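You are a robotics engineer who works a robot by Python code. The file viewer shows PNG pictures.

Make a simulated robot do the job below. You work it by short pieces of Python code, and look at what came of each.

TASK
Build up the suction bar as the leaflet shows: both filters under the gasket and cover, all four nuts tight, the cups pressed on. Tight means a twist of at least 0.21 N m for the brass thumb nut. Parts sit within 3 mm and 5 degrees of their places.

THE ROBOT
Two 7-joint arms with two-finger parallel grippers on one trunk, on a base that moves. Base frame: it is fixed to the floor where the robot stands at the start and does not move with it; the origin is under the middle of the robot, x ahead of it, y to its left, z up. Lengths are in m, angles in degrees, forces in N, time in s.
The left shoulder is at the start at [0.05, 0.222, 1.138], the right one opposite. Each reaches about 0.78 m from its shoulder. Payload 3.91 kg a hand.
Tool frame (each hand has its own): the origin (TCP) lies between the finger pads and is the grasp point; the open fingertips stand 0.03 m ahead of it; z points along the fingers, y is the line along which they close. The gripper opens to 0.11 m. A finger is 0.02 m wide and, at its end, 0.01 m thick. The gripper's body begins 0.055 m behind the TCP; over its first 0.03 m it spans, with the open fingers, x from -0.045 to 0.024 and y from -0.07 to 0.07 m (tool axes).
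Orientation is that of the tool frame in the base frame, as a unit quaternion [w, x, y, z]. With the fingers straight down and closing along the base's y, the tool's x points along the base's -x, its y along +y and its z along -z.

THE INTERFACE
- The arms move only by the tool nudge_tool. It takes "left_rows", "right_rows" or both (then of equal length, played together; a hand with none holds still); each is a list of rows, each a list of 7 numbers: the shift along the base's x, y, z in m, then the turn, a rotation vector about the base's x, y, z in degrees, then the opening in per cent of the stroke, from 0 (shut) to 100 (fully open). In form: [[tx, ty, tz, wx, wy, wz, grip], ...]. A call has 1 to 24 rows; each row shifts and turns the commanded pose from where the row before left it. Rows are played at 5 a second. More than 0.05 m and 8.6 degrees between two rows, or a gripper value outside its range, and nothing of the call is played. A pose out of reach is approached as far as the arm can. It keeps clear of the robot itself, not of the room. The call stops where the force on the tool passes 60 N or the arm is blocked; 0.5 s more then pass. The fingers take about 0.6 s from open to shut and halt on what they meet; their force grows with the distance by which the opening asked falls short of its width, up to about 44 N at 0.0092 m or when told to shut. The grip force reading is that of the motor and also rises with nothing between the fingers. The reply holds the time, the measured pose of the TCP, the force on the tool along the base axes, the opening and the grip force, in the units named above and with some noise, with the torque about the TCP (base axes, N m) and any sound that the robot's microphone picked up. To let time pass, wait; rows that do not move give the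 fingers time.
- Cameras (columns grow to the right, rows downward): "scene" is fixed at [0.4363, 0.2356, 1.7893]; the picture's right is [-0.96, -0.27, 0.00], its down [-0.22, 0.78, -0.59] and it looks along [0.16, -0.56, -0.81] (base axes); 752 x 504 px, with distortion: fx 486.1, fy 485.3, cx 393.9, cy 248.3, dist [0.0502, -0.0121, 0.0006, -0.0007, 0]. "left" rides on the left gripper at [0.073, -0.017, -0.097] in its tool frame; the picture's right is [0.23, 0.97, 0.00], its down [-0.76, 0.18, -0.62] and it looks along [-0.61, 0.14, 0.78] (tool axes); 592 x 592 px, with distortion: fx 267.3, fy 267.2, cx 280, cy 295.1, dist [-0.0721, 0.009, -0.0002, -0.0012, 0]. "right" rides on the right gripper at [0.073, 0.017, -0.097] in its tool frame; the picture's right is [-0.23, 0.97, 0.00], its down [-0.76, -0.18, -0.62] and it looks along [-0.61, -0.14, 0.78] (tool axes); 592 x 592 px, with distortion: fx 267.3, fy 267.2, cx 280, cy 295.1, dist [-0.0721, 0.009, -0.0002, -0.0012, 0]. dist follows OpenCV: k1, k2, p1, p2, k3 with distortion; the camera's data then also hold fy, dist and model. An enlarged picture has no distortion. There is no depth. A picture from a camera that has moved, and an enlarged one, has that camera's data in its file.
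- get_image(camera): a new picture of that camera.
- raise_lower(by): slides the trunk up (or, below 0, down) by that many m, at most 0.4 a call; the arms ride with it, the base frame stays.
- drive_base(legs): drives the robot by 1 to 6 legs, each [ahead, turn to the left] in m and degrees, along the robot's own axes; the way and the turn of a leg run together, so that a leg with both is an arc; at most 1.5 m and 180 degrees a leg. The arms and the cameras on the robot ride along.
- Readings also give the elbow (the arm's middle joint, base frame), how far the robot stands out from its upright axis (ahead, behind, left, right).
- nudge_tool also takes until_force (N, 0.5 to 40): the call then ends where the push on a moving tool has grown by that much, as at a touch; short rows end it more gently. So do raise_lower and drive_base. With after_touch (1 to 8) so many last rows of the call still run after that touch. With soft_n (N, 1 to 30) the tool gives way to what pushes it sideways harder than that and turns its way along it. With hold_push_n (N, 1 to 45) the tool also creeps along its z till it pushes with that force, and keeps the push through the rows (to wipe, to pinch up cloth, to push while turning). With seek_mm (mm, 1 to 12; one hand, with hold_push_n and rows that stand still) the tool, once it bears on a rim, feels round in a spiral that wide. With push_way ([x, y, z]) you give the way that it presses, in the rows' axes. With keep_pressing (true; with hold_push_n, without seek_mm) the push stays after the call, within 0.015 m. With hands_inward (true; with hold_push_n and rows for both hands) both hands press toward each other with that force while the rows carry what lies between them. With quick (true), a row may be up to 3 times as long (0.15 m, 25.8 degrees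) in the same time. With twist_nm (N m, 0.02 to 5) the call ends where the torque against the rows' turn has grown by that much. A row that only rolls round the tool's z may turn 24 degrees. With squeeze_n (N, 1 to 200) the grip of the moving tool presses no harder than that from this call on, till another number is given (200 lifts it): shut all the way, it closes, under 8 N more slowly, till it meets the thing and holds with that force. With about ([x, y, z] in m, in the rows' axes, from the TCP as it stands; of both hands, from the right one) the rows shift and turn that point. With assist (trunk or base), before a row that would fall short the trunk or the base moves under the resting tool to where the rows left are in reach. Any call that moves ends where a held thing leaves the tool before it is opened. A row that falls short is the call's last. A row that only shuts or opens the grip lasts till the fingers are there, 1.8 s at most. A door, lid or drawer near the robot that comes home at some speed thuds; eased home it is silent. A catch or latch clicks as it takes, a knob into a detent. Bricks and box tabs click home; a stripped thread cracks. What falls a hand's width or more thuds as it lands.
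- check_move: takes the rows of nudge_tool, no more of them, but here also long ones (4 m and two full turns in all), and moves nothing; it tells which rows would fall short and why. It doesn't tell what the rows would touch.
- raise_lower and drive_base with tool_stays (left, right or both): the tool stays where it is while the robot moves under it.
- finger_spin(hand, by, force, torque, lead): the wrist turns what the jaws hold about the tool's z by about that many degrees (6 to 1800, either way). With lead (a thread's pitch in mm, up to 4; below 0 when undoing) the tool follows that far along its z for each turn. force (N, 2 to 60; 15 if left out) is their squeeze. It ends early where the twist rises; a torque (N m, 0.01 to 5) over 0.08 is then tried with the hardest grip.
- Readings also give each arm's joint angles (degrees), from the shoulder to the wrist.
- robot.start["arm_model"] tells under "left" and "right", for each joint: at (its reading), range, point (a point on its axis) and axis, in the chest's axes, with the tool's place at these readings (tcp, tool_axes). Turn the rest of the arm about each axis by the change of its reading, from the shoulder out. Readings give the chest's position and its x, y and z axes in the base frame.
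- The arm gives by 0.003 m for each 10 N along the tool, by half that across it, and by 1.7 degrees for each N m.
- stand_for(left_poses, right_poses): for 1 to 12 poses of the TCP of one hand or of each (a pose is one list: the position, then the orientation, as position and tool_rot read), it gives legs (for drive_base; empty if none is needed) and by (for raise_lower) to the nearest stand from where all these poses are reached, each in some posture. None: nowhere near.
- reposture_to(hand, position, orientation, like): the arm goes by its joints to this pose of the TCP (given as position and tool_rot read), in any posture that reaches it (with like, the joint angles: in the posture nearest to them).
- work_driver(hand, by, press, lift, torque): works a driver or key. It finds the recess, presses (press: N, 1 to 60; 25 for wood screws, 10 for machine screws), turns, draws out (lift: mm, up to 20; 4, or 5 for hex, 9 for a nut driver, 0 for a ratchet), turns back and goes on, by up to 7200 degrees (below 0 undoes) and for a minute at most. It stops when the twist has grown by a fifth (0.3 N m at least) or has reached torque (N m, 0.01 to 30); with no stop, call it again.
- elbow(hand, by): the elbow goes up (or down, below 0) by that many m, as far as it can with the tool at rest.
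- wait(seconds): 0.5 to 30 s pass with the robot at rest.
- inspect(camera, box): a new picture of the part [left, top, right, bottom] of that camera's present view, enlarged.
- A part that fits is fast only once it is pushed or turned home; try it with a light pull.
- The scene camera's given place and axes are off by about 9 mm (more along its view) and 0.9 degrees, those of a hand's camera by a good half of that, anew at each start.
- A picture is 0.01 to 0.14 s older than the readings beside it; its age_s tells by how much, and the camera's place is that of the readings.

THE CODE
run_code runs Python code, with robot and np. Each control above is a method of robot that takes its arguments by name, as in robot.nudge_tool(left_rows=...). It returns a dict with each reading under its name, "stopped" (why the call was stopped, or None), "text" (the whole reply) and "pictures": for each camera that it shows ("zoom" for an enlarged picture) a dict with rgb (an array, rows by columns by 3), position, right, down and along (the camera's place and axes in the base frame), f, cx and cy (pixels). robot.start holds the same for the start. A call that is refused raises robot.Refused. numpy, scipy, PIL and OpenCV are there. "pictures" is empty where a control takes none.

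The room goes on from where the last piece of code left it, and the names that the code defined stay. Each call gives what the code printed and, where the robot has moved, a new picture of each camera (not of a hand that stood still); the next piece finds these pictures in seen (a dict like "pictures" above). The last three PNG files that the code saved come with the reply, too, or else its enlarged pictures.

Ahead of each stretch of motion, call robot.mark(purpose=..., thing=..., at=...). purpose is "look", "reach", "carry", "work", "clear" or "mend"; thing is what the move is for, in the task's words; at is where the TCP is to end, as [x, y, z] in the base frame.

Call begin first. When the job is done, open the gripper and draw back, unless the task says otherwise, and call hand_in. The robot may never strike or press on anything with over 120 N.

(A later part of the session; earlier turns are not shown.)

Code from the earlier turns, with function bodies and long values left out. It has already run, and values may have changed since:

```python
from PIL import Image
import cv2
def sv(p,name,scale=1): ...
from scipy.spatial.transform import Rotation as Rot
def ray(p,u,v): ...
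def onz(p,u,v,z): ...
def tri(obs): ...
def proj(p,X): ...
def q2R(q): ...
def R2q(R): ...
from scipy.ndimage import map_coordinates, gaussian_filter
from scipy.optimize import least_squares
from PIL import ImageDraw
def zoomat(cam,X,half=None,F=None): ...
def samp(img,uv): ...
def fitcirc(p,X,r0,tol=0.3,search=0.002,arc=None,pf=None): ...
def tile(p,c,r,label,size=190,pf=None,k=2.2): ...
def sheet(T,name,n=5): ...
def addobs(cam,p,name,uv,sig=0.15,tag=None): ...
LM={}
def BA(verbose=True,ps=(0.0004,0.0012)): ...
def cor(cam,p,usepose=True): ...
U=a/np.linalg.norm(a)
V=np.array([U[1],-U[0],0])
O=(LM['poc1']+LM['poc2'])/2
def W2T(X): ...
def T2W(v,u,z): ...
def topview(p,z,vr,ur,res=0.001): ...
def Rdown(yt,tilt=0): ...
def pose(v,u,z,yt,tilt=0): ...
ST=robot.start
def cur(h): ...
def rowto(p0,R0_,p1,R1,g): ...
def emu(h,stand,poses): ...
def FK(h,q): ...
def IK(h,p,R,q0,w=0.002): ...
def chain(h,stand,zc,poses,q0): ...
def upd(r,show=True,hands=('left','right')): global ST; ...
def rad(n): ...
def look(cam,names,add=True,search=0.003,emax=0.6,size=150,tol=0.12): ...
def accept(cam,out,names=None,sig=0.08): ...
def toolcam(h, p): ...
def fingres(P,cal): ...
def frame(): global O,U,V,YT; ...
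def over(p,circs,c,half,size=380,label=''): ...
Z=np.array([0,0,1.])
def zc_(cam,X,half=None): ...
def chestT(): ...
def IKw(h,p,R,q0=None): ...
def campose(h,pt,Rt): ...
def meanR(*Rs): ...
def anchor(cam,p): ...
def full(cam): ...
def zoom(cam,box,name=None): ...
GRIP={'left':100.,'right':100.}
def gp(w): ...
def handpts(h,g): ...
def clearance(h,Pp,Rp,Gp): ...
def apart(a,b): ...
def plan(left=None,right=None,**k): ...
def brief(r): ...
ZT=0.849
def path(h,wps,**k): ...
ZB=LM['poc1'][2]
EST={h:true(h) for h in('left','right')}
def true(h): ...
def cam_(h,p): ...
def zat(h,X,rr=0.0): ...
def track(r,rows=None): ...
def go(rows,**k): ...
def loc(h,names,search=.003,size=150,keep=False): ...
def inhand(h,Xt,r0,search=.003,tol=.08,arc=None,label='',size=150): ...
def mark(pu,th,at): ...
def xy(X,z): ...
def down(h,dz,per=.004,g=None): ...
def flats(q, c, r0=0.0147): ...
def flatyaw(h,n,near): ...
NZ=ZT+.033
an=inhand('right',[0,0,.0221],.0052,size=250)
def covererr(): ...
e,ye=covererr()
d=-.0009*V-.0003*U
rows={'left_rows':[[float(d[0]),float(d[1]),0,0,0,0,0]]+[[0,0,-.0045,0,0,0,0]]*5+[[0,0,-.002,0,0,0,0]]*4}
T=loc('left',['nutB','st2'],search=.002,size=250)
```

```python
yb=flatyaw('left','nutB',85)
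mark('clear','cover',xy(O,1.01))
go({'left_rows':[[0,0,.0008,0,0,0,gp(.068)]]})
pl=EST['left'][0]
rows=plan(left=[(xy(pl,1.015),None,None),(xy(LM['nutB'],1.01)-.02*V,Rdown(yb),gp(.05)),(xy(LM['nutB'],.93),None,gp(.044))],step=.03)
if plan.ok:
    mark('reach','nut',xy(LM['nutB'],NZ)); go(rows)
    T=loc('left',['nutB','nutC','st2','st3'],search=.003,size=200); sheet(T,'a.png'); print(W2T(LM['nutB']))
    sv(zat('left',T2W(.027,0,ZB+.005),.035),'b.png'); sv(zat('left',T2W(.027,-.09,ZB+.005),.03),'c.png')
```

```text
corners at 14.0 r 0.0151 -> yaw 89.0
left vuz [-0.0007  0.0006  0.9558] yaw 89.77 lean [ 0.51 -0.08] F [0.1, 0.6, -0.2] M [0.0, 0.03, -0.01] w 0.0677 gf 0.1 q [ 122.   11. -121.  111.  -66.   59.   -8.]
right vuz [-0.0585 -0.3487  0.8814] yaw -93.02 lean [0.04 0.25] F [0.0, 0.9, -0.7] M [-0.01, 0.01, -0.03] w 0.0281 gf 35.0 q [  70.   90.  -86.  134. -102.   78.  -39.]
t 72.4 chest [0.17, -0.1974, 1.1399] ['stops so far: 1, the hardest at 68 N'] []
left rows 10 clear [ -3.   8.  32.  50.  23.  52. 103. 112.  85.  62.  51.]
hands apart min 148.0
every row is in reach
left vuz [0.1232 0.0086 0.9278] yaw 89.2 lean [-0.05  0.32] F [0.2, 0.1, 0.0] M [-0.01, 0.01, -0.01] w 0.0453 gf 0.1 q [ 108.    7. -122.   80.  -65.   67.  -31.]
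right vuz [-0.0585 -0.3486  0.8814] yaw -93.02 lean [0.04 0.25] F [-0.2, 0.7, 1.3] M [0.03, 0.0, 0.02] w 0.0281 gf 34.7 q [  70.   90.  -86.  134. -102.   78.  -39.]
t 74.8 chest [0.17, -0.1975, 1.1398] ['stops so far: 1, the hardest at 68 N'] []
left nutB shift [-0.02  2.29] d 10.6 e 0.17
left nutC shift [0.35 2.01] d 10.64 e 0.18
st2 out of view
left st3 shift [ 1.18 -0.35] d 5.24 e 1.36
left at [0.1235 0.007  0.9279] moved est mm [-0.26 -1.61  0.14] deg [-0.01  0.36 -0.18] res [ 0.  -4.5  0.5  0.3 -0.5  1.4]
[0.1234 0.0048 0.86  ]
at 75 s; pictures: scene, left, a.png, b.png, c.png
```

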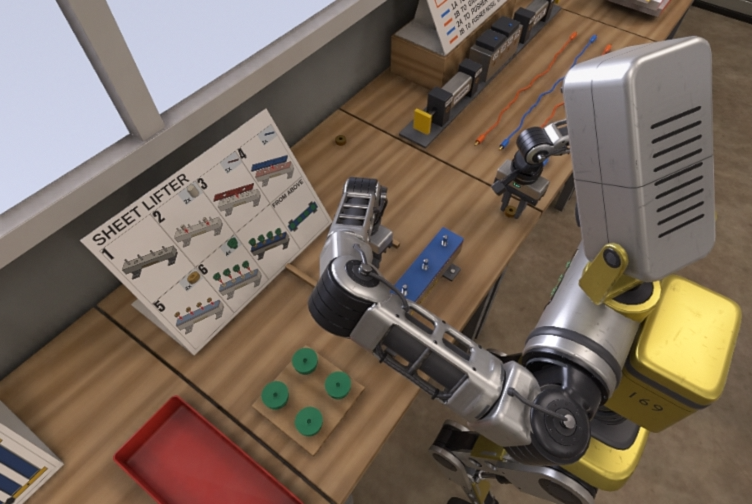

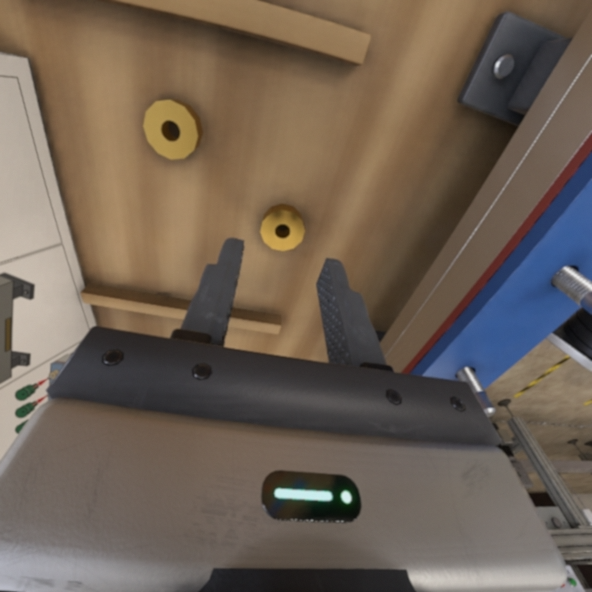

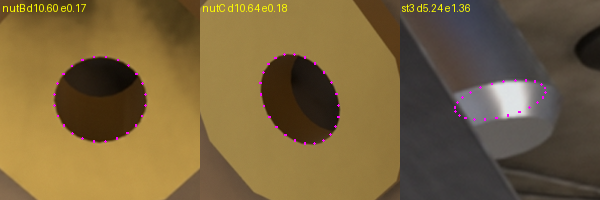

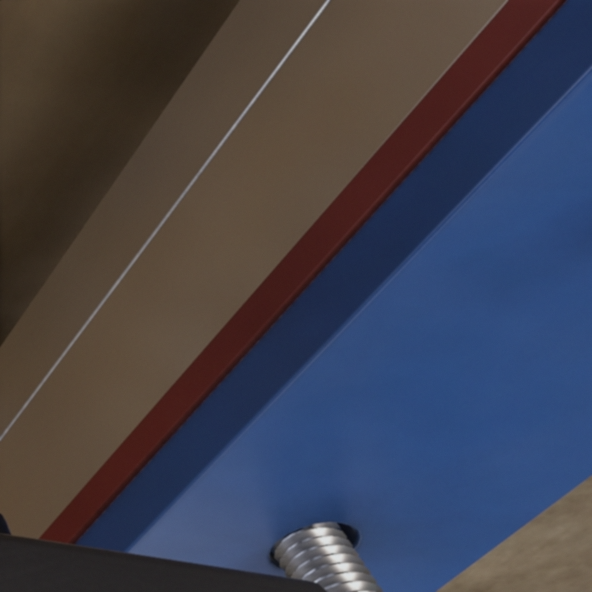

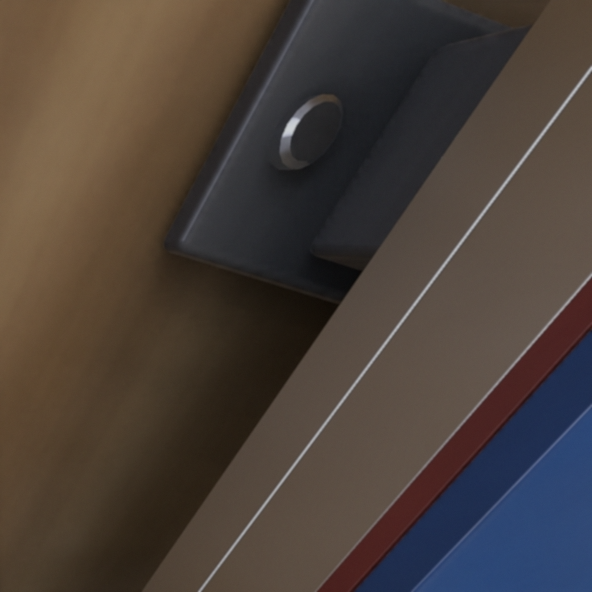

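```python
EST['left']=(EST['left'][0],cur('left')[1]); loc('left',['nutB','nutC'])
s0=T2W(0,.0375,ZB); q=cam_('left',zat('left',s0+.02*Z)); dv=q['position']-s0; dv[2]=0; dv/=np.linalg.norm(dv); sd=np.cross(Z,dv)
zz=np.arange(.042,.006,-.00005); aa=np.arange(-.007,.007,.00005)
P=s0+zz[:,None,None]*Z+aa[None,:,None]*sd+np.sqrt(np.clip(.005**2-aa**2,0,1))[None,:,None]*dv
uv=proj(q,P.reshape(-1,3)).reshape(len(zz),len(aa),2).astype(np.float32); im=Image.fromarray(cv2.remap(q['rgb'],uv[...,0],uv[...,1],cv2.INTER_CUBIC)); d=ImageDraw.Draw(im)
for k in range(8,42,2): y=(.042-k/1000)/.00005; d.line([0,y,20,y],fill=(255,255,0)); d.text((22,y-5),str(k),fill=(255,255,0))
im.save('b.png')
rows=plan(left=[(xy(LM['nutB'],.905),Rdown(yb),gp(.041)),(xy(LM['nutB'],NZ),None,None)],step=.014)
if plan.ok:
    go(rows); T=loc('left',['nutB','nutC'],search=.003,size=200); sheet(T,'a.png'); off=EST['left'][1].T@(LM['nutB']-EST['left'][0]); print('nut in tool',off)
```

```text
left nutB shift [0.28 0.75] d 10.61 e 0.17
left nutC shift [0.72 0.43] d 10.65 e 0.17
left at [0.1231 0.0068 0.927 ] moved est mm [-0.46 -0.11 -0.97] deg [-0.    0.    0.01] res [-0.1 -0.3  0.1  0.1]
left rows 5 clear [48. 43. 32. 19.  8.  3.]
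hands apart min 195.0
every row is in reach
left vuz [0.1241 0.0045 0.8828] yaw 89.04 lean [ 0.05 -0.32] F [0.1, 0.2, -1.2] M [0.01, 0.01, -0.02] w 0.042 gf 0.1 q [ 103.    6. -123.   78.  -68.   63.  -31.]
right vuz [-0.0585 -0.3486  0.8814] yaw -93.02 lean [0.04 0.25] F [-0.4, -0.1, 0.8] M [0.02, -0.04, -0.02] w 0.0281 gf 34.9 q [  70.   90.  -86.  134. -102.   78.  -39.]
t 76.3 chest [0.1699, -0.1975, 1.1398] ['stops so far: 1, the hardest at 68 N'] []
left nutB shift [-0.57  0.08] d 10.47 e 0.19
left nutC shift [-1.28  0.7 ] d 10.48 e 0.22
left at [0.1243 0.0038 0.8834] moved est mm [ 0.38 -1.17  1.29] deg [ 0.01  0.01 -0.03] res [-0.2  0.5  0.1 -0.4]
nut in tool [-0.0011  0.0009  0.0234]
at 76 s; pictures: scene, left, b.png, a.png
```

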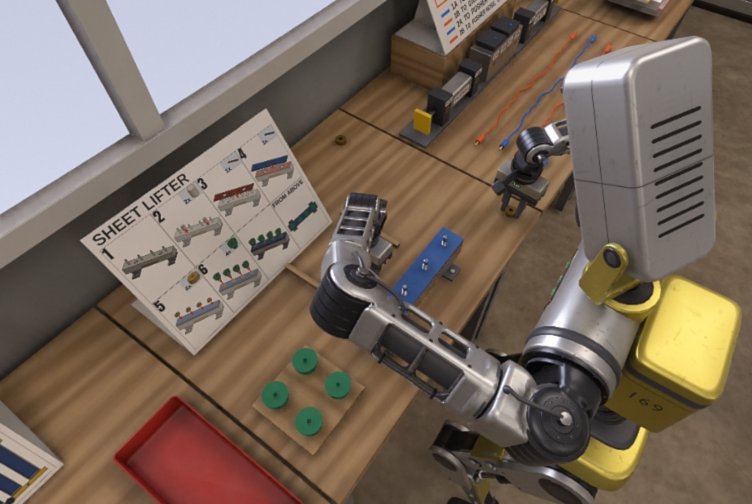

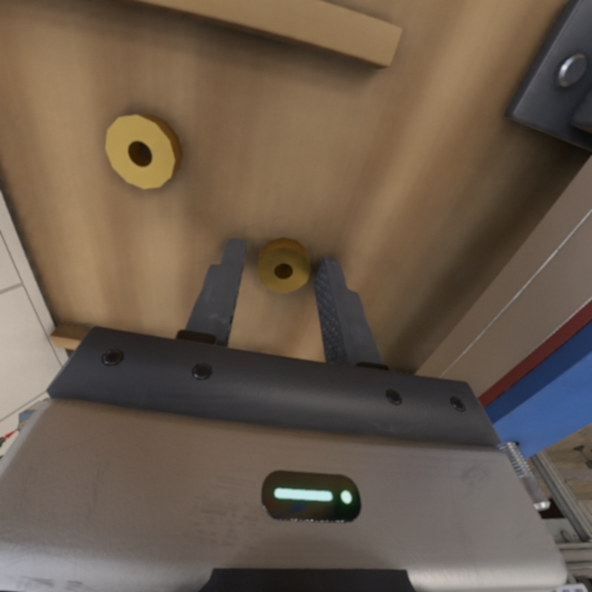

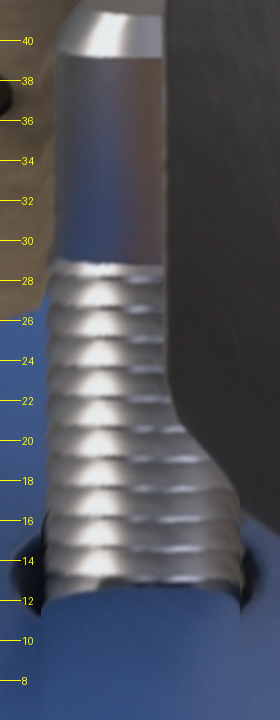

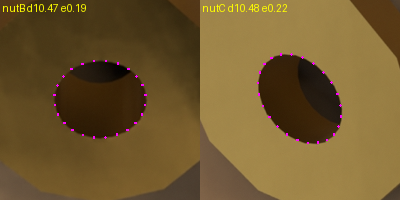

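```python
def grabnut(h,n,k=.5):
    p,R=EST[h]; d=k*(xy(LM[n],NZ)-p)
    go({h+'_rows':[[*map(float,d),0,0,0,gp(.036)],[0,0,0,0,0,0,0]]},squeeze_n=25)
def nutin(h,zt):
    a=inhand(h,[0,0,zt],.0053,size=200); return a
grabnut('left','nutB'); loc('left',['nutC']); zt=EST['left'][0][2]-LM['nutB'][2]; aB=nutin('left',zt)
NUT={'left':aB[0],'right':an[0]}
R=Rdown(80); tgt=LM['st4']-R@xy(aB[0],0); pl=EST['left'][0]
rows=plan(left=[(xy(pl,.99),None,None),(xy(pl,1.025)-.03*V+.03*U,None,None),(xy(tgt,1.035),R,None),(xy(tgt,1.025),None,None)],step=.028)
if plan.ok and ST['left_grip_width']>.025:
    mark('carry','nut',xy(tgt,ZB+.063)); go(rows); T=loc('left',['st3','st4','cup1'],search=.003,size=200); a=nutin('left',zt); sheet(T+[a[2]],'a.png')
```

```text
left vuz [0.1225 0.0059 0.884 ] yaw 88.95 lean [ 0.05 -0.32] F [0.3, -0.5, -0.2] M [0.03, -0.02, 0.0] w 0.0283 gf 22.0 q [ 104.    6. -123.   79.  -68.   62.  -30.]
right vuz [-0.0585 -0.3486  0.8814] yaw -93.02 lean [0.04 0.25] F [0.1, 0.1, 0.5] M [-0.01, 0.03, -0.02] w 0.0281 gf 34.9 q [  70.   90.  -86.  134. -102.   78.  -39.]
t 77.6 chest [0.1699, -0.1975, 1.1398] ['stops so far: 1, the hardest at 68 N'] []
left nutC shift [0.5  0.31] d 10.63 e 0.24
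left at [0.1231 0.0043 0.8829] moved est mm [-0.54 -0.11 -0.07] deg [ 0.  0. -0.] res [ 0. -0.]
left  tool mm [-0.76  0.23 22.85] d 10.61 e 0.22
left rows 13 clear [  4.  14.  35.  60.  86. 109. 128. 115. 122.  99.  71.  43.  42.  35.]
hands apart min 195.0
every row is in reach
left vuz [-0.0003  0.1113  1.0242] yaw 79.72 lean [0. 0.] F [0.2, 0.1, -0.4] M [0.02, 0.04, 0.03] w 0.0283 gf 21.5 q [ 129.   36. -119.  119.  -64.   73.  -32.]
right vuz [-0.0586 -0.3486  0.8814] yaw -93.02 lean [0.04 0.25] F [0.5, 0.0, 0.0] M [0.03, -0.03, 0.02] w 0.0281 gf 34.6 q [  69.   90.  -86.  134. -102.   78.  -39.]
t 80.5 chest [0.1708, -0.1974, 1.1388] ['stops so far: 1, the hardest at 68 N'] []
left st3 shift [-0.98  1.17] d 6.13 e 0.29
left st4 shift [-0.25 -2.2 ] d 5.1 e 1.48
left cup1 shift [-0.53 -0.71] d 7.49 e 0.78
left at [0.0007 0.1105 1.0274] moved est mm [ 0.28 -1.31  2.57] deg [-0.05  0.08  0.2 ] res [-1.8 -1.   1.5 15.9  1.1 -1.5]
left  tool mm [-0.74  0.22 22.86] d 10.69 e 0.43
at 81 s; pictures: scene, left, a.png
```

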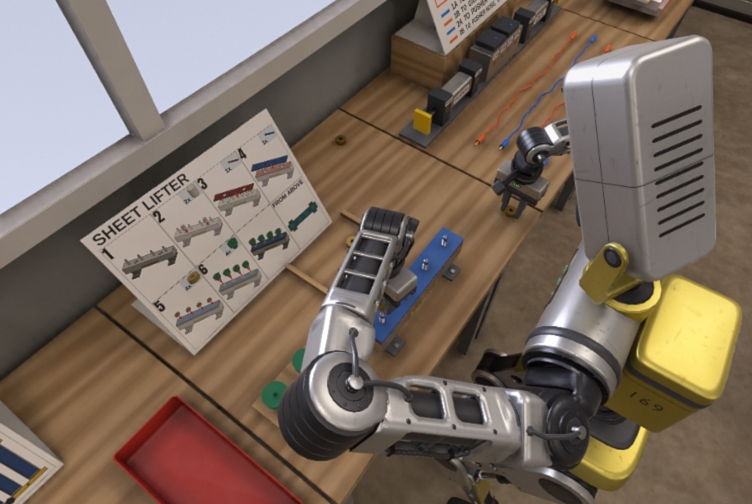

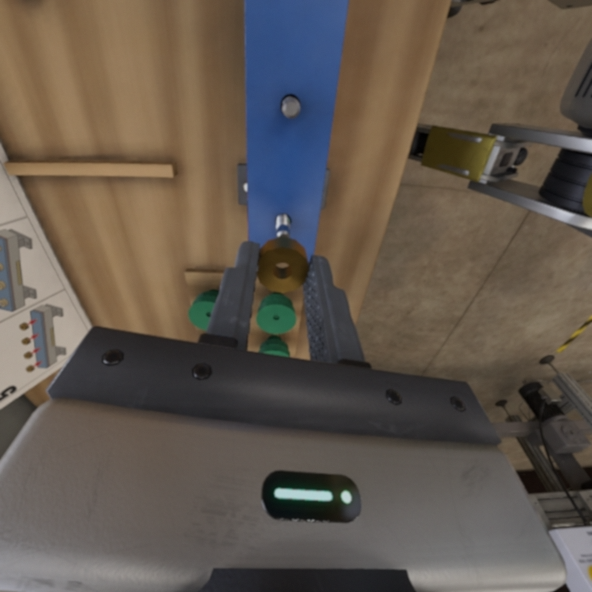

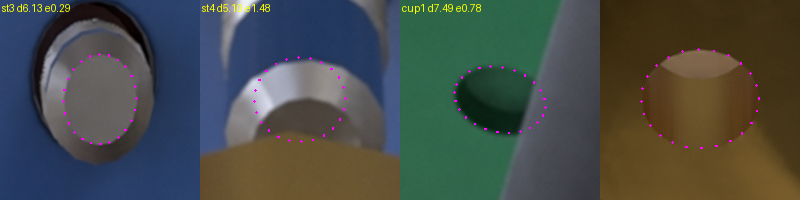

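```python
def resetest(h): EST[h]=cur(h)
def nuterr(h,st):
    p,R=EST[h]; b=p+R@(NUT[h]+[0,0,.012]); e=b-LM[st]; print('nut bottom vs stud top mm (v,u,z)',np.round(np.array([e@V,e@U,e[2]])*1000,2)); return e
resetest('left'); loc('left',['st3','cup2']); e=nuterr('left','st4')
p=EST['left'][0]; rows=plan(left=[(p-xy(e,.008),Rdown(80),None),(p-xy(e,e[2]-.005),None,None)],step=.012)
go(rows); T=loc('left',['st3','cup2'],size=200); sheet(T,'a.png'); e=nuterr('left','st4')
```

```text
left st3 shift [-1.23  0.83] d 6.1 e 0.27
left cup2 shift [-0.35 -1.57] d 7.74 e 0.13
left at [0.0009 0.1104 1.0265] moved est mm [ 0.72 -1.28  2.34] deg [0.04 0.02 0.13] res [-0.5 -0.2  1.4  0.6]
nut bottom vs stud top mm (v,u,z) [ 0.76 -1.32 31.99]
left rows 4 clear [37. 32. 23. 14. 10.]
hands apart min 264.0
every row is in reach
left vuz [-0.001   0.1131  0.998 ] yaw 79.72 lean [0. 0.] F [0.5, 0.4, 0.0] M [-0.02, 0.01, -0.02] w 0.0283 gf 21.1 q [ 126.   36. -121.  121.  -68.   70.  -30.]
right vuz [-0.0585 -0.3486  0.8814] yaw -93.02 lean [0.04 0.25] F [-0.6, 1.0, 0.5] M [0.0, -0.02, -0.01] w 0.0281 gf 34.8 q [  69.   90.  -86.  134. -102.   78.  -39.]
t 81.6 chest [0.1708, -0.1975, 1.1389] ['stops so far: 1, the hardest at 68 N'] []
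left st3 shift [ 1.03 -0.67] d 6.18 e 0.16
left cup2 shift [ 1.6  -0.79] d 7.81 e 0.13
left at [-0.0013  0.1126  0.9993] moved est mm [-0.86  1.01  0.1 ] deg [0.01 0.02 0.08] res [-0.3 -0.   1.   0.1]
nut bottom vs stud top mm (v,u,z) [-1.37  0.92  4.79]
at 82 s; pictures: scene, left, a.png
```

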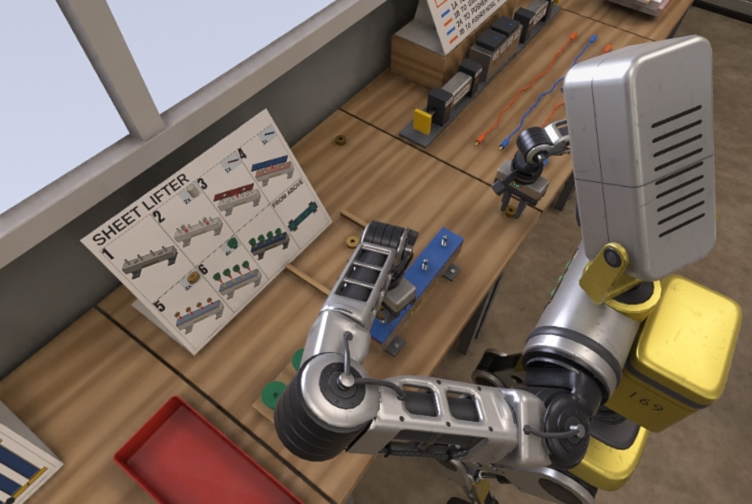

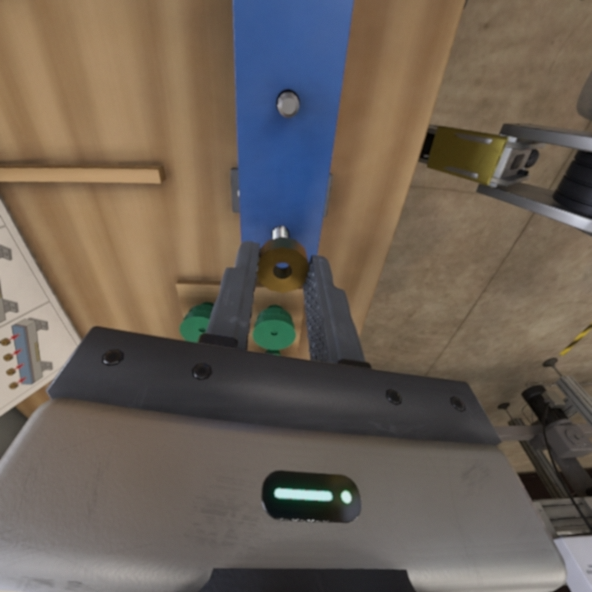

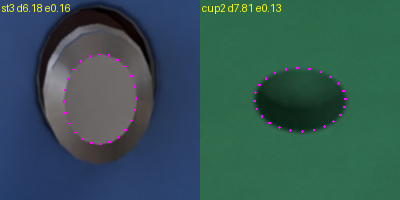

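```python
d=-.55*e
rows={'left_rows':[[float(d[0]),float(d[1]),-.002,0,0,0,0]]+[[0,0,-.0025,0,0,0,0]]*12}
r=go(rows,until_force=5); resetest('left')
T=loc('left',['st3','cup2'],size=250); e=nuterr('left','st4'); a=nutin('left',zt); sheet(T+[a[2]],'a.png'); sv(zat('left',LM['st4']),'b.png')
```

```text
left vuz [0.0002 0.1134 0.9717] yaw 79.72 lean [-0.16 -0.01] F [0.7, -0.8, 0.0] M [0.0, 0.0, -0.01] w 0.0283 gf 22.0 q [ 124.   35. -124.  121.  -71.   66.  -28.]
right vuz [-0.0586 -0.3487  0.8814] yaw -93.02 lean [0.04 0.25] F [0.0, 0.7, -0.7] M [-0.04, 0.0, 0.0] w 0.0281 gf 34.6 q [  70.   90.  -86.  134. -101.   78.  -39.]
t 84.7 chest [0.171, -0.1979, 1.1376] ['stops so far: 1, the hardest at 68 N', "stopped in row 13 (left hand): the force on the tool changed by as much as was asked; the commanded pose now lies on the row's line, as far along as the tool got"] []
left st3 shift [-0.14  1.49] d 6.16 e 0.3
left cup2 shift [0.36 0.49] d 7.7 e 0.74
left at [0.0002 0.1119 0.9724] moved est mm [-0.47 -1.46  0.75] deg [0.02 0.02 0.08] res [-0.3 -0.1  0.8  0.2]
nut bottom vs stud top mm (v,u,z) [  0.02   0.16 -22.09]
left  tool mm [-0.34  0.28 22.86] d 10.05 e 1.42
at 85 s; pictures: scene, left, a.png, b.png
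```

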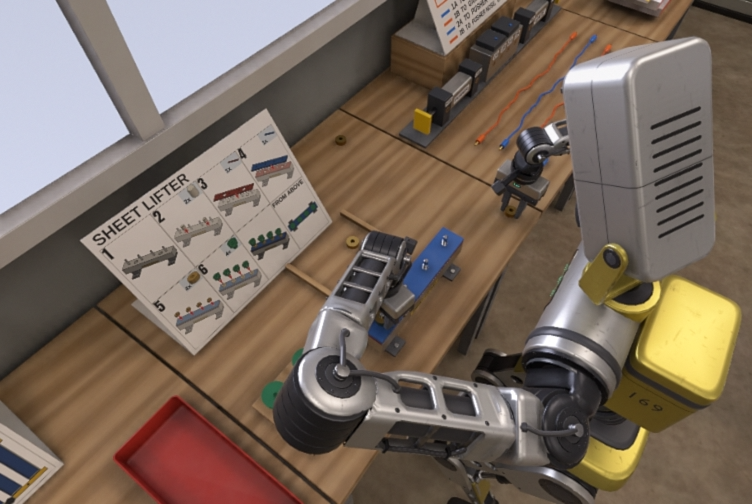

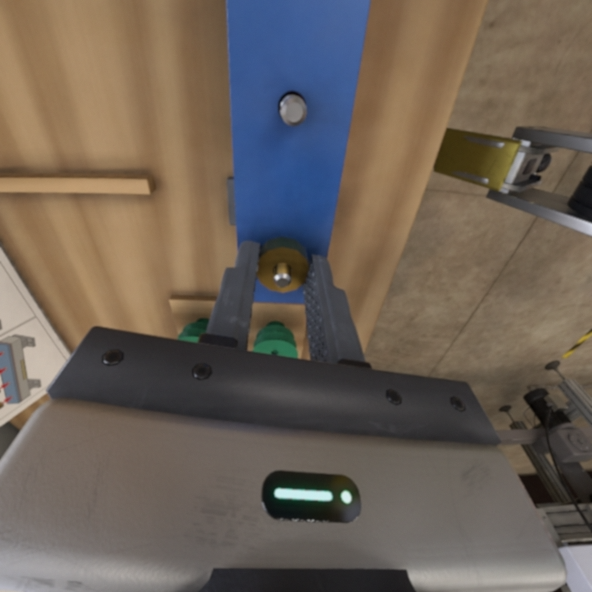

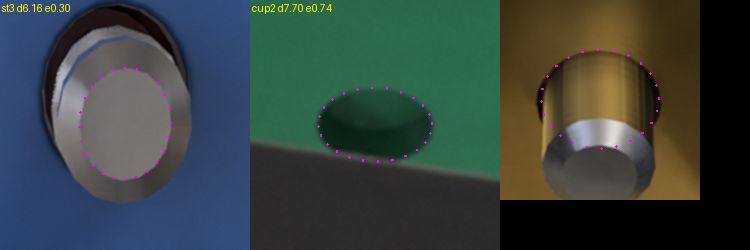

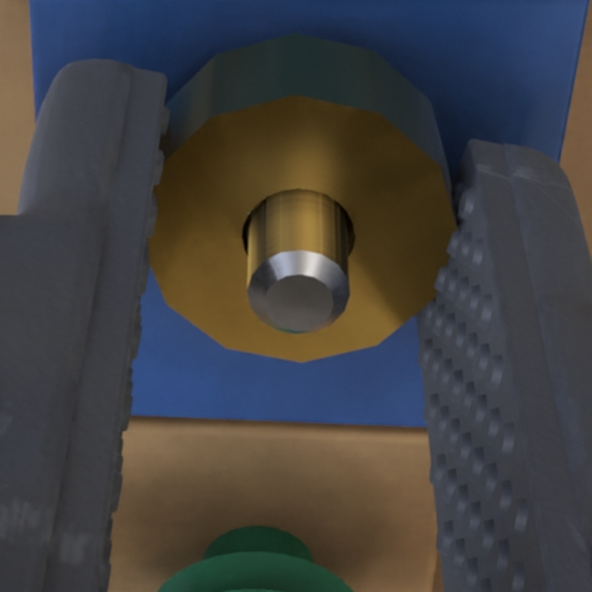

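```python
mark('work','nut',xy(LM['st4'],ZB+.046))
go({'left_rows':[[0,0,-.0013,0,0,0,0]]})
r=upd(robot.finger_spin(hand='left',by=1800,force=15,torque=0.32,lead=1.5),show=False); brief(r); resetest('left'); GRIP['left']=gp(ST['left_grip_width'])
sv(zat('left',LM['st4']),'b.png')
```

```text
left vuz [0.0002 0.1134 0.9717] yaw 79.72 lean [-0.16 -0.01] F [-0.2, 1.5, 5.6] M [0.08, 0.0, -0.04] w 0.0283 gf 21.7 q [ 124.   35. -124.  121.  -71.   66.  -28.]
right vuz [-0.0587 -0.3488  0.8814] yaw -93.02 lean [0.14 0.18] F [0.6, 0.8, -0.6] M [0.01, 0.0, -0.05] w 0.0281 gf 34.6 q [  70.   90.  -86.  134. -101.   78.  -39.]
t 85.2 chest [0.1707, -0.1978, 1.1378] ['stops so far: 1, the hardest at 68 N'] []
left vuz [-0.0006  0.113   0.9686] yaw -171.16 lean [-0.08 -0.14] F [1.0, 0.2, 0.1] M [0.04, 0.01, -0.03] w 0.0441 gf 0.0 q [ 76.  39. -70. 121. -94. 105.  86.]
right vuz [-0.0586 -0.3488  0.8814] yaw -93.02 lean [0.04 0.25] F [-0.2, 0.0, -0.4] M [-0.02, 0.0, 0.02] w 0.0281 gf 35.0 q [  70.   90.  -86.  134. -101.   78.  -39.]
t 139.6 chest [0.1709, -0.1979, 1.1377] ['stops so far: 1, the hardest at 68 N', 'fingers rolled: 1086.0', 'strokes: 10', 'stopped: the twist at the wrist rose to the torque asked for'] ['left_mean force: [0.41, -0.25, 0.02]', 'right_mean force: [-0.47, 0.33, 0.18]']
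at 140 s; pictures: scene, left, b.png
```

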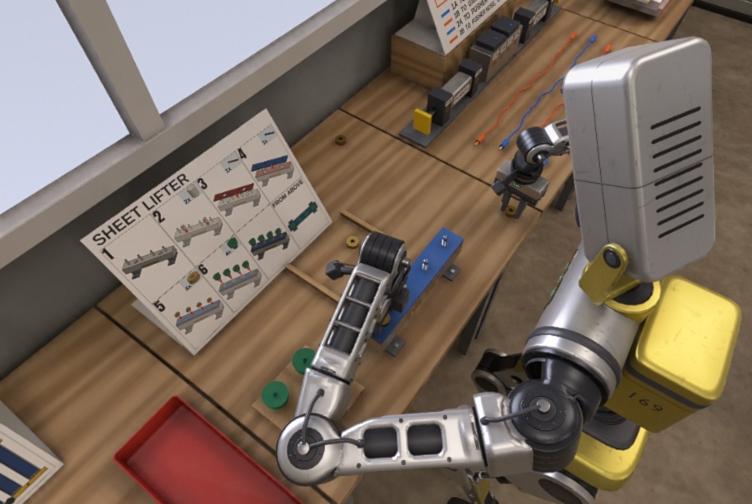

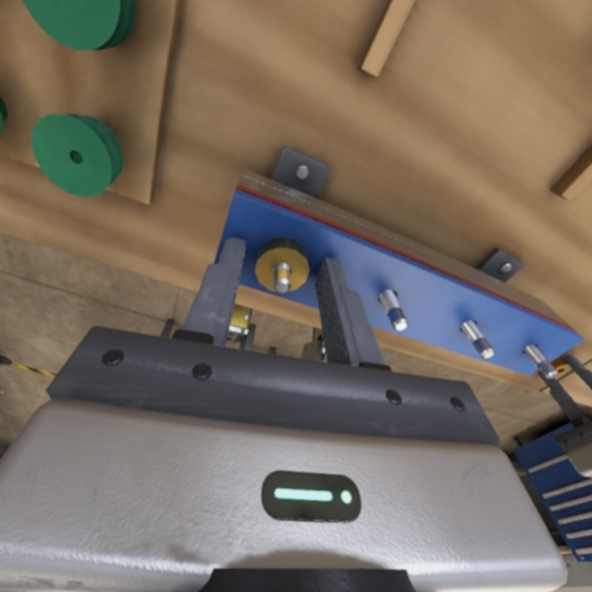

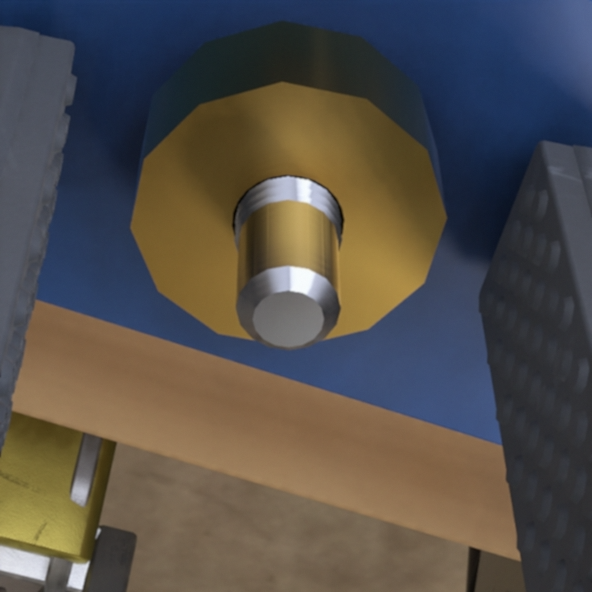

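```python
def nutheight(h,st):
    q=cam_(h,zat(h,LM[st]-.015*Z,.022)); c,r,e=fitcirc(q,LM[st],.003,tol=.1,search=.0015)
    img=gaussian_filter(q['rgb'].astype(float),(1,1,0)); th=np.radians(np.arange(0,360,2.)); D=np.cos(th)[:,None]*V+np.sin(th)[:,None]*U
    def score(dz,ph,m=slice(None)):
        a=(np.degrees(th)-ph)%30-15; rr=.01505*np.cos(np.radians(15))/np.cos(np.radians(a)); cc=c-dz*Z
        return np.sqrt(np.linalg.norm(samp(img,proj(q,cc+(rr+.0002)[:,None]*D))-samp(img,proj(q,cc+(rr-.0002)[:,None]*D)),axis=1))[m].mean()
    _,dz,ph=max((score(dz,ph),dz,ph) for dz in np.arange(.008,.022,.0002) for ph in np.arange(0,30,1.5))
    print(st,'nut top below stud top mm',round(dz*1000,1),'corner phase',ph)
    return over(q,[(c,.003),(c-dz*Z,.015),(c-dz*Z,.0053),(c-(dz+.012)*Z,.015)],c-.018*Z,.022,size=400,label=st),dz,ph
T=loc('left',['st4','st3','st2','cup2'],size=200); sheet(T,'a.png')
t,dz,ph=nutheight('left','st4')
q=cam_('left',zat('left',LM['st3']-.015*Z)); c,r_,e_=fitcirc(q,LM['st3'],.003,tol=.1,search=.0015)
sheet([t,over(q,[(c,.003),(c-.030*Z,.0065),(c-.0285*Z,.0065)],c-.018*Z,.022,size=400)],'b.png')
print(W2T(ST['left_elbow']))
```

```text
left st4 shift [-2.28 -0.12] d 6.19 e 0.3
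left st3 shift [-2.22 -0.48] d 6.25 e 0.18
left st2 shift [-2.17 -0.68] d 6.24 e 0.21
left cup2 shift [-1.81  0.29] d 7.91 e 0.05
left at [0.0012 0.113  0.9681] moved est mm [ 1.7  -0.65 -0.49] deg [0.01 0.03 0.04] res [ 0.4 -1.  -0.2 -0.2  0.   0.6 -0.3  0.7]
st4 nut top below stud top mm 15.2 corner phase 24.0
[-0.0837  0.3781  1.0852]
at 140 s; pictures: a.png, b.png
```

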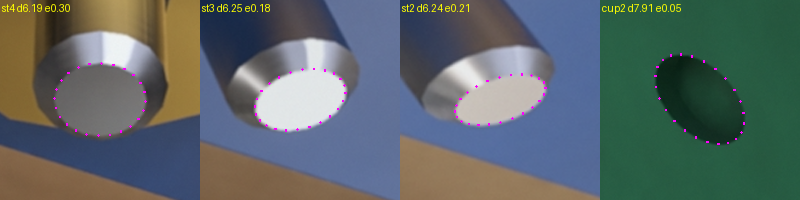

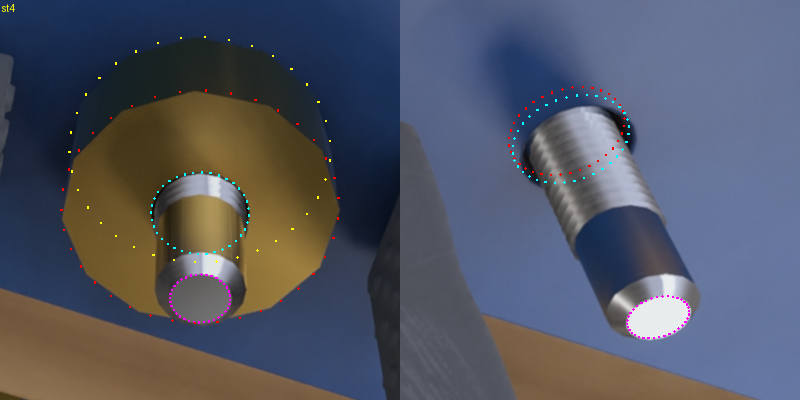

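```python
def flatyaw(h,n,near):
    q=cam_(h,zat(h,LM[n],.025)); c,r,e=fitcirc(q,LM[n],.0052,tol=.1,search=.003); ph,rc=flats(q,c); y=ph+15; y+=30*np.round((near-y)/30); print(n,'shift',np.round((c-LM[n])*1000,1),'e',round(e,2),'corners at',ph,'r',round(rc,4),'-> yaw',y); return y
yc=flatyaw('scene','nutC',70)
pl=EST['left'][0]
rows=plan(left=[(xy(pl,1.015),None,None),(xy(LM['nutC'],1.01)-.03*V+.02*U,Rdown(yc+10),None),(xy(LM['nutC'],.925),Rdown(yc),gp(.044))],step=.03,astep=8)
if plan.ok:
    mark('reach','nut',xy(LM['nutC'],NZ)); go(rows)
    T=loc('left',['nutC'],search=.004,size=200); sheet(T,'a.png'); print(W2T(LM['nutC']))
```

```text
nutC shift [0.1 0.1 0. ] e 0.13 corners at 1.0 r 0.0151 -> yaw 76.0
left rows 20 clear [-22. -10.  11.  24.  25.  24.  54.  54.  83. 108. 108. 107. 132. 132. 132. 131. 124. 104.  78.  57.  46.]
hands apart min 207.0
every row is in reach
left vuz [ 0.1972 -0.0395  0.9231] yaw 76.18 lean [-0.23 -0.26] F [0.2, 0.3, 0.0] M [-0.01, 0.02, 0.0] w 0.0441 gf 0.2 q [ 86.  -7. -86.  42. -96.  90. -58.]
right vuz [-0.0584 -0.3486  0.8814] yaw -93.02 lean [0.04 0.25] F [0.3, -0.3, 0.1] M [0.01, -0.01, 0.02] w 0.0281 gf 34.3 q [  70.   90.  -86.  134. -102.   78.  -39.]
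t 143.9 chest [0.171, -0.1975, 1.138] ['stops so far: 1, the hardest at 68 N'] []
left nutC shift [-0.14  0.28] d 10.55 e 0.19
left at [ 0.1971 -0.0413  0.9246] moved est mm [ 0.04 -0.3  -0.03] deg [-0. -0.  0.] res [-0. -0.]
[ 0.1969 -0.0414  0.86  ]
at 144 s; pictures: scene, left, a.png
```

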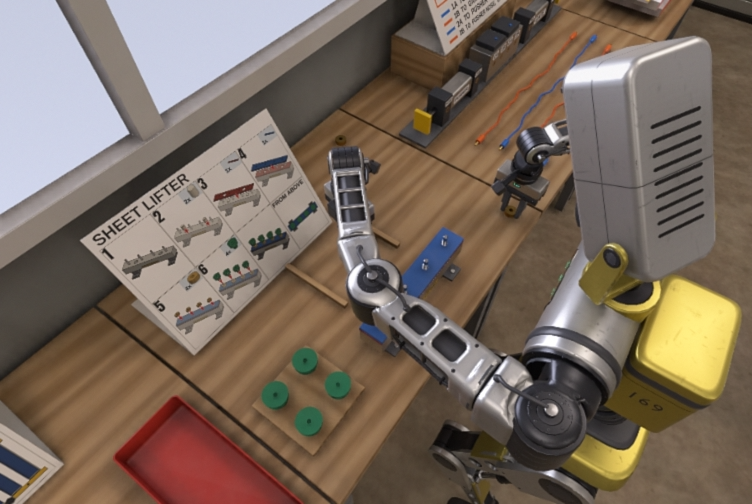

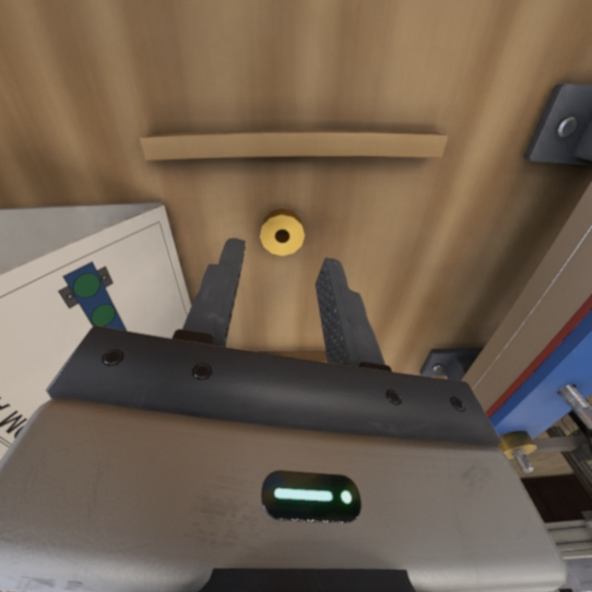

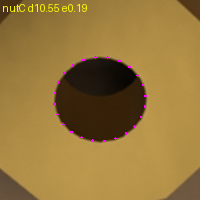

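```python
NZ=ZT+.0325
def nutdepth(h,z0=.022):
    # nut top in the tool frame from the size and place of its 12-sided outline
    a=inhand(h,[0,0,z0],.0053,size=200); p,R=EST[h]; c=p+R@a[0]; q=cam_(h,zat(h,c,.022))
    img=gaussian_filter(q['rgb'].astype(float),(1,1,0)); th=np.radians(np.arange(0,360,2.)); D=np.cos(th)[:,None]*V+np.sin(th)[:,None]*U
    def sc(rc,ph):
        an_=(np.degrees(th)-ph)%30-15; rr=rc*np.cos(np.radians(15))/np.cos(np.radians(an_))
        return np.sqrt(np.linalg.norm(samp(img,proj(q,c+(rr+.00012)[:,None]*D))-samp(img,proj(q,c+(rr-.00012)[:,None]*D)),axis=1)).mean()
    _,rc,ph=max((sc(rc,ph),rc,ph) for rc in np.arange(.0146,.0155,.00003) for ph in np.arange(0,30,1.5))
    print('outline r',round(rc*1000,2)); return a
rows=plan(left=[(xy(LM['nutC'],.905),Rdown(yc),gp(.041)),(xy(LM['nutC'],NZ+.001),None,None)],step=.014)
if plan.ok:
    go(rows); T=loc('left',['nutC'],search=.003,size=200); off=EST['left'][1].T@(LM['nutC']-EST['left'][0]); print('nut in tool',off)
    if loc.out['nutC'][4]<.4 and np.linalg.norm(off[:2])<.003:
        grabnut('left','nutC'); zt=.5*(EST['left'][0][2]+cur('left')[0][2])-LM['nutC'][2]; aB=nutdepth('left',zt); NUT['left']=aB[0]
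        R=Rdown(70); tgt=LM['st3']-R@xy(aB[0],0); pl=EST['left'][0]
        rows=plan(left=[(xy(pl,.96),None,None),(xy(pl,1.02)-.07*V+.03*U,None,None),(xy(tgt,1.03),R,None),(xy(tgt,1.003),None,None)],step=.028)
        if plan.ok and ST['left_grip_width']>.025:
            mark('carry','nut',xy(tgt,ZB+.052)); go(rows); resetest('left'); T+=loc('left',['st2','cup2'],search=.003,size=200); a=nutin('left',zt); e=nuterr('left','st3'); T+=[a[2]]
    sheet(T,'a.png')
```

```text
left rows 5 clear [45. 41. 31. 18.  8.  4.]
hands apart min 206.0
every row is in reach
left vuz [ 0.1954 -0.0417  0.8828] yaw 76.18 lean [0.24 0.09] F [0.5, -0.3, -0.6] M [-0.03, 0.03, 0.02] w 0.041 gf 0.0 q [ 82.  -7. -88.  41. -98.  86. -58.]
right vuz [-0.0585 -0.3486  0.8814] yaw -93.02 lean [0.04 0.25] F [-0.5, -0.6, 0.0] M [-0.05, 0.02, -0.01] w 0.0281 gf 34.9 q [  70.   90.  -86.  134. -101.   78.  -39.]
t 145.2 chest [0.171, -0.1976, 1.1379] ['stops so far: 1, the hardest at 68 N'] []
left nutC shift [1.49 0.54] d 10.49 e 0.26
left at [ 0.1951 -0.0419  0.8825] moved est mm [-1.56  0.05 -0.08] deg [ 0.  0. -0.] res [ 0. -0.]
nut in tool [-0.0009 -0.0015  0.0225]
left vuz [ 0.1953 -0.0409  0.882 ] yaw 76.08 lean [0.14 0.49] F [0.5, -0.1, 0.5] M [0.01, 0.0, 0.02] w 0.028 gf 21.3 q [ 82.  -8. -88.  40. -98.  86. -58.]
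right vuz [-0.0585 -0.3486  0.8814] yaw -93.02 lean [0.04 0.25] F [0.0, -0.1, 0.3] M [0.0, -0.02, 0.0] w 0.0281 gf 34.4 q [  70.   90.  -86.  134. -102.   78.  -39.]
t 146.3 chest [0.1709, -0.1976, 1.1379] ['stops so far: 1, the hardest at 68 N'] []
left  tool mm [-1.49  0.14 21.98] d 10.55 e 0.24
outline r 14.99
left rows 14 clear [  3.  14.  36.  62.  85. 103. 120. 135. 142. 119.  96.  38.  36.  24.  13.]
hands apart min 190.0
every row is in reach
left vuz [-0.002   0.0375  1.0031] yaw 70.14 lean [ 0.16 -0.16] F [-0.8, -0.5, -0.8] M [0.04, -0.02, 0.01] w 0.028 gf 21.6 q [ 92.  26. -82. 114. -84.  97. -24.]
right vuz [-0.0585 -0.3486  0.8814] yaw -93.02 lean [0.04 0.25] F [-0.2, -0.6, -0.7] M [0.0, -0.01, 0.03] w 0.0281 gf 34.7 q [  70.   90.  -86.  134. -101.   79.  -39.]
t 149.6 chest [0.1701, -0.1977, 1.137] ['stops so far: 1, the hardest at 68 N'] []
left st2 shift [-0.18  1.34] d 6.17 e 0.32
left cup2 shift [ 3.54 -1.18] d 9.48 e 1.05
left at [-0.0028  0.036   1.0048] moved est mm [-1.22 -1.09  1.68] deg [0.03 0.02 0.63] res [-0.5 -0.   2.   0.2]
left  tool mm [-1.42  0.13 21.96] d 10.57 e 0.24
nut bottom vs stud top mm (v,u,z) [-2.36 -0.09 11.11]
at 150 s; pictures: scene, left, a.png
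```

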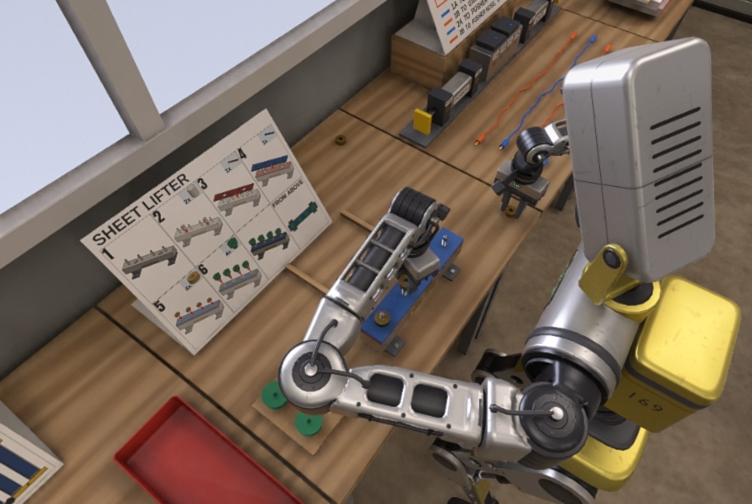

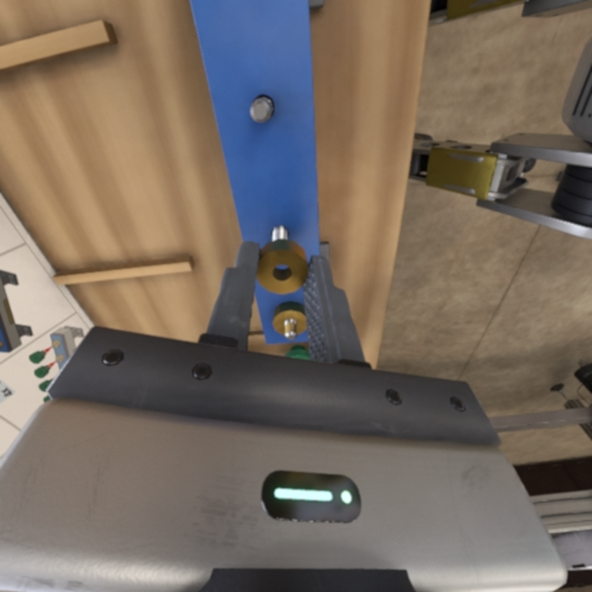

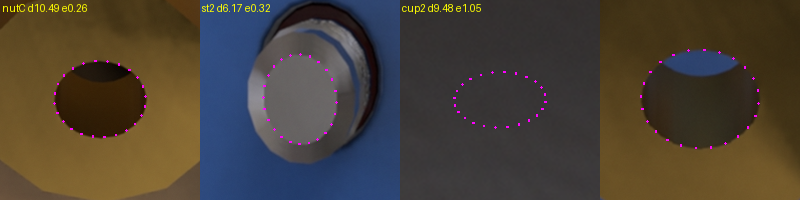

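```python
def loc(h,names,search=.003,size=200,emax=.7):
    T=[];ob=[];out={}
    for n in names:
        X=LM[n]; F=cam_(h,full(h)); u,v=proj(F,X)[0]
        if not(10<u<582 and 10<v<582): print(n,'out of view'); continue
        q=zat(h,X,rad(n)*2+search); qc=cam_(h,q); c,r,e=fitcirc(qc,X,rad(n),tol=.08,search=search)
        good=e<emax and abs(r/rad(n)-1)<.08
        T.append(tile(qc,c,r,f'{n} d{r*2000:.2f} e{e:.2f} {good}',size=size)); print(h,n,'shift',np.round(np.array([(c-X)@V,(c-X)@U])*1000,2),'d',round(r*2000,2),'e',round(e,2),'' if good else 'REJECTED')
        if good: ob.append((X,toolcam(h,q),proj(qc,c)[0])); out[n]=(q,qc,c,r,e)
    p,R=EST[h]
    def f(x):
        Rn=Rot.from_rotvec(x[3:]).as_matrix()@R
        return np.concatenate([(proj(tc,(X-p-x[:3])@Rn)[0]-uv)/tc['f']/0.0007 for X,tc,uv in ob]+[x[:3]/np.array([.002,.002,.001]),x[3:]/.0012])
    s=least_squares(f,np.zeros(6),x_scale=1e-3)
    EST[h]=(p+s.x[:3],Rot.from_rotvec(s.x[3:]).as_matrix()@R); print(h,'at',W2T(EST[h][0]),'moved est mm',np.round(s.x[:3]*1000,2),'deg',np.round(np.degrees(s.x[3:]),2),'res',np.round(s.fun[:-6],1))
    loc.out=out
    return T
resetest('left'); loc('left',['st2','st4']); e=nuterr('left','st3')
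d=-.75*e
go({'left_rows':[[float(d[0]),float(d[1]),-.004,0,0,0,0],[0,0,float(-(e[2]-.004-.002)),0,0,0,0]]}); T=loc('left',['st2','st4']); e=nuterr('left','st3')
if np.linalg.norm(e[:2])<.0018:
    d=-.5*e
    r=go({'left_rows':[[float(d[0]),float(d[1]),-.001,0,0,0,0]]+[[0,0,-.0028,0,0,0,0]]*11},until_force=5); resetest('left')
    T+=loc('left',['st2','st3','st4']); e=nuterr('left','st3')
sheet(T,'a.png')
```

```text
left st2 shift [-2.21  0.12] d 7.91 e 1.01 REJECTED
left st4 shift [0.04 1.53] d 6.19 e 0.68 
left at [-0.002   0.0363  1.0028] moved est mm [-0.41 -1.09 -0.32] deg [-0.  0. -0.] res [-0.  -0.1]
nut bottom vs stud top mm (v,u,z) [-1.58  0.17  9.12]
left vuz [-0.0011  0.0366  0.9968] yaw 70.14 lean [ 0.16 -0.16] F [-0.2, 0.3, -0.7] M [0.0, -0.01, -0.01] w 0.028 gf 21.5 q [ 92.  26. -82. 114. -85.  97. -24.]
right vuz [-0.0585 -0.3486  0.8814] yaw -93.02 lean [0.04 0.25] F [-0.2, 0.1, 0.1] M [-0.05, -0.01, -0.01] w 0.0281 gf 34.6 q [  70.   90.  -86.  134. -101.   79.  -39.]
t 150.4 chest [0.1701, -0.1977, 1.137] ['stops so far: 1, the hardest at 68 N'] []
left st2 shift [-0.56  0.98] d 6.15 e 0.34 
left st4 shift [-0.41  0.61] d 6.18 e 0.67 
left at [-0.0004  0.0353  0.9962] moved est mm [ 0.11 -1.1   0.33] deg [-0.   -0.    0.03] res [-0.2 -0.   0.4  0. ]
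nut bottom vs stud top mm (v,u,z) [ 0.04 -0.88  2.56]
left vuz [-0.0002  0.0378  0.9718] yaw 70.29 lean [-0.    0.16] F [-0.3, 3.6, 0.2] M [0.03, 0.0, 0.02] w 0.028 gf 21.8 q [ 89.  26. -85. 114. -88.  95. -24.]
right vuz [-0.0587 -0.3485  0.8814] yaw -93.02 lean [0.04 0.25] F [0.3, 0.3, -0.1] M [0.01, 0.02, 0.04] w 0.0281 gf 34.6 q [  70.   90.  -86.  134. -101.   79.  -39.]
t 153.1 chest [0.17, -0.1974, 1.137] ['stops so far: 1, the hardest at 68 N', "stopped in row 11 (left hand): the force on the tool changed by as much as was asked; the commanded pose now lies on the row's line, as far along as the tool got"] []
left st2 shift [-2.31 -0.59] d 5.55 e 1.45 REJECTED
left st3 shift [0.17 2.53] d 6.52 e 0.89 REJECTED
left st4 shift [0.16 1.83] d 6.21 e 1.58 REJECTED
left at [-0.0002  0.0378  0.9718] moved est mm [0. 0. 0.] deg [0. 0. 0.] res []
nut bottom vs stud top mm (v,u,z) [  0.14   1.86 -21.86]
at 153 s; pictures: scene, left, a.png
```

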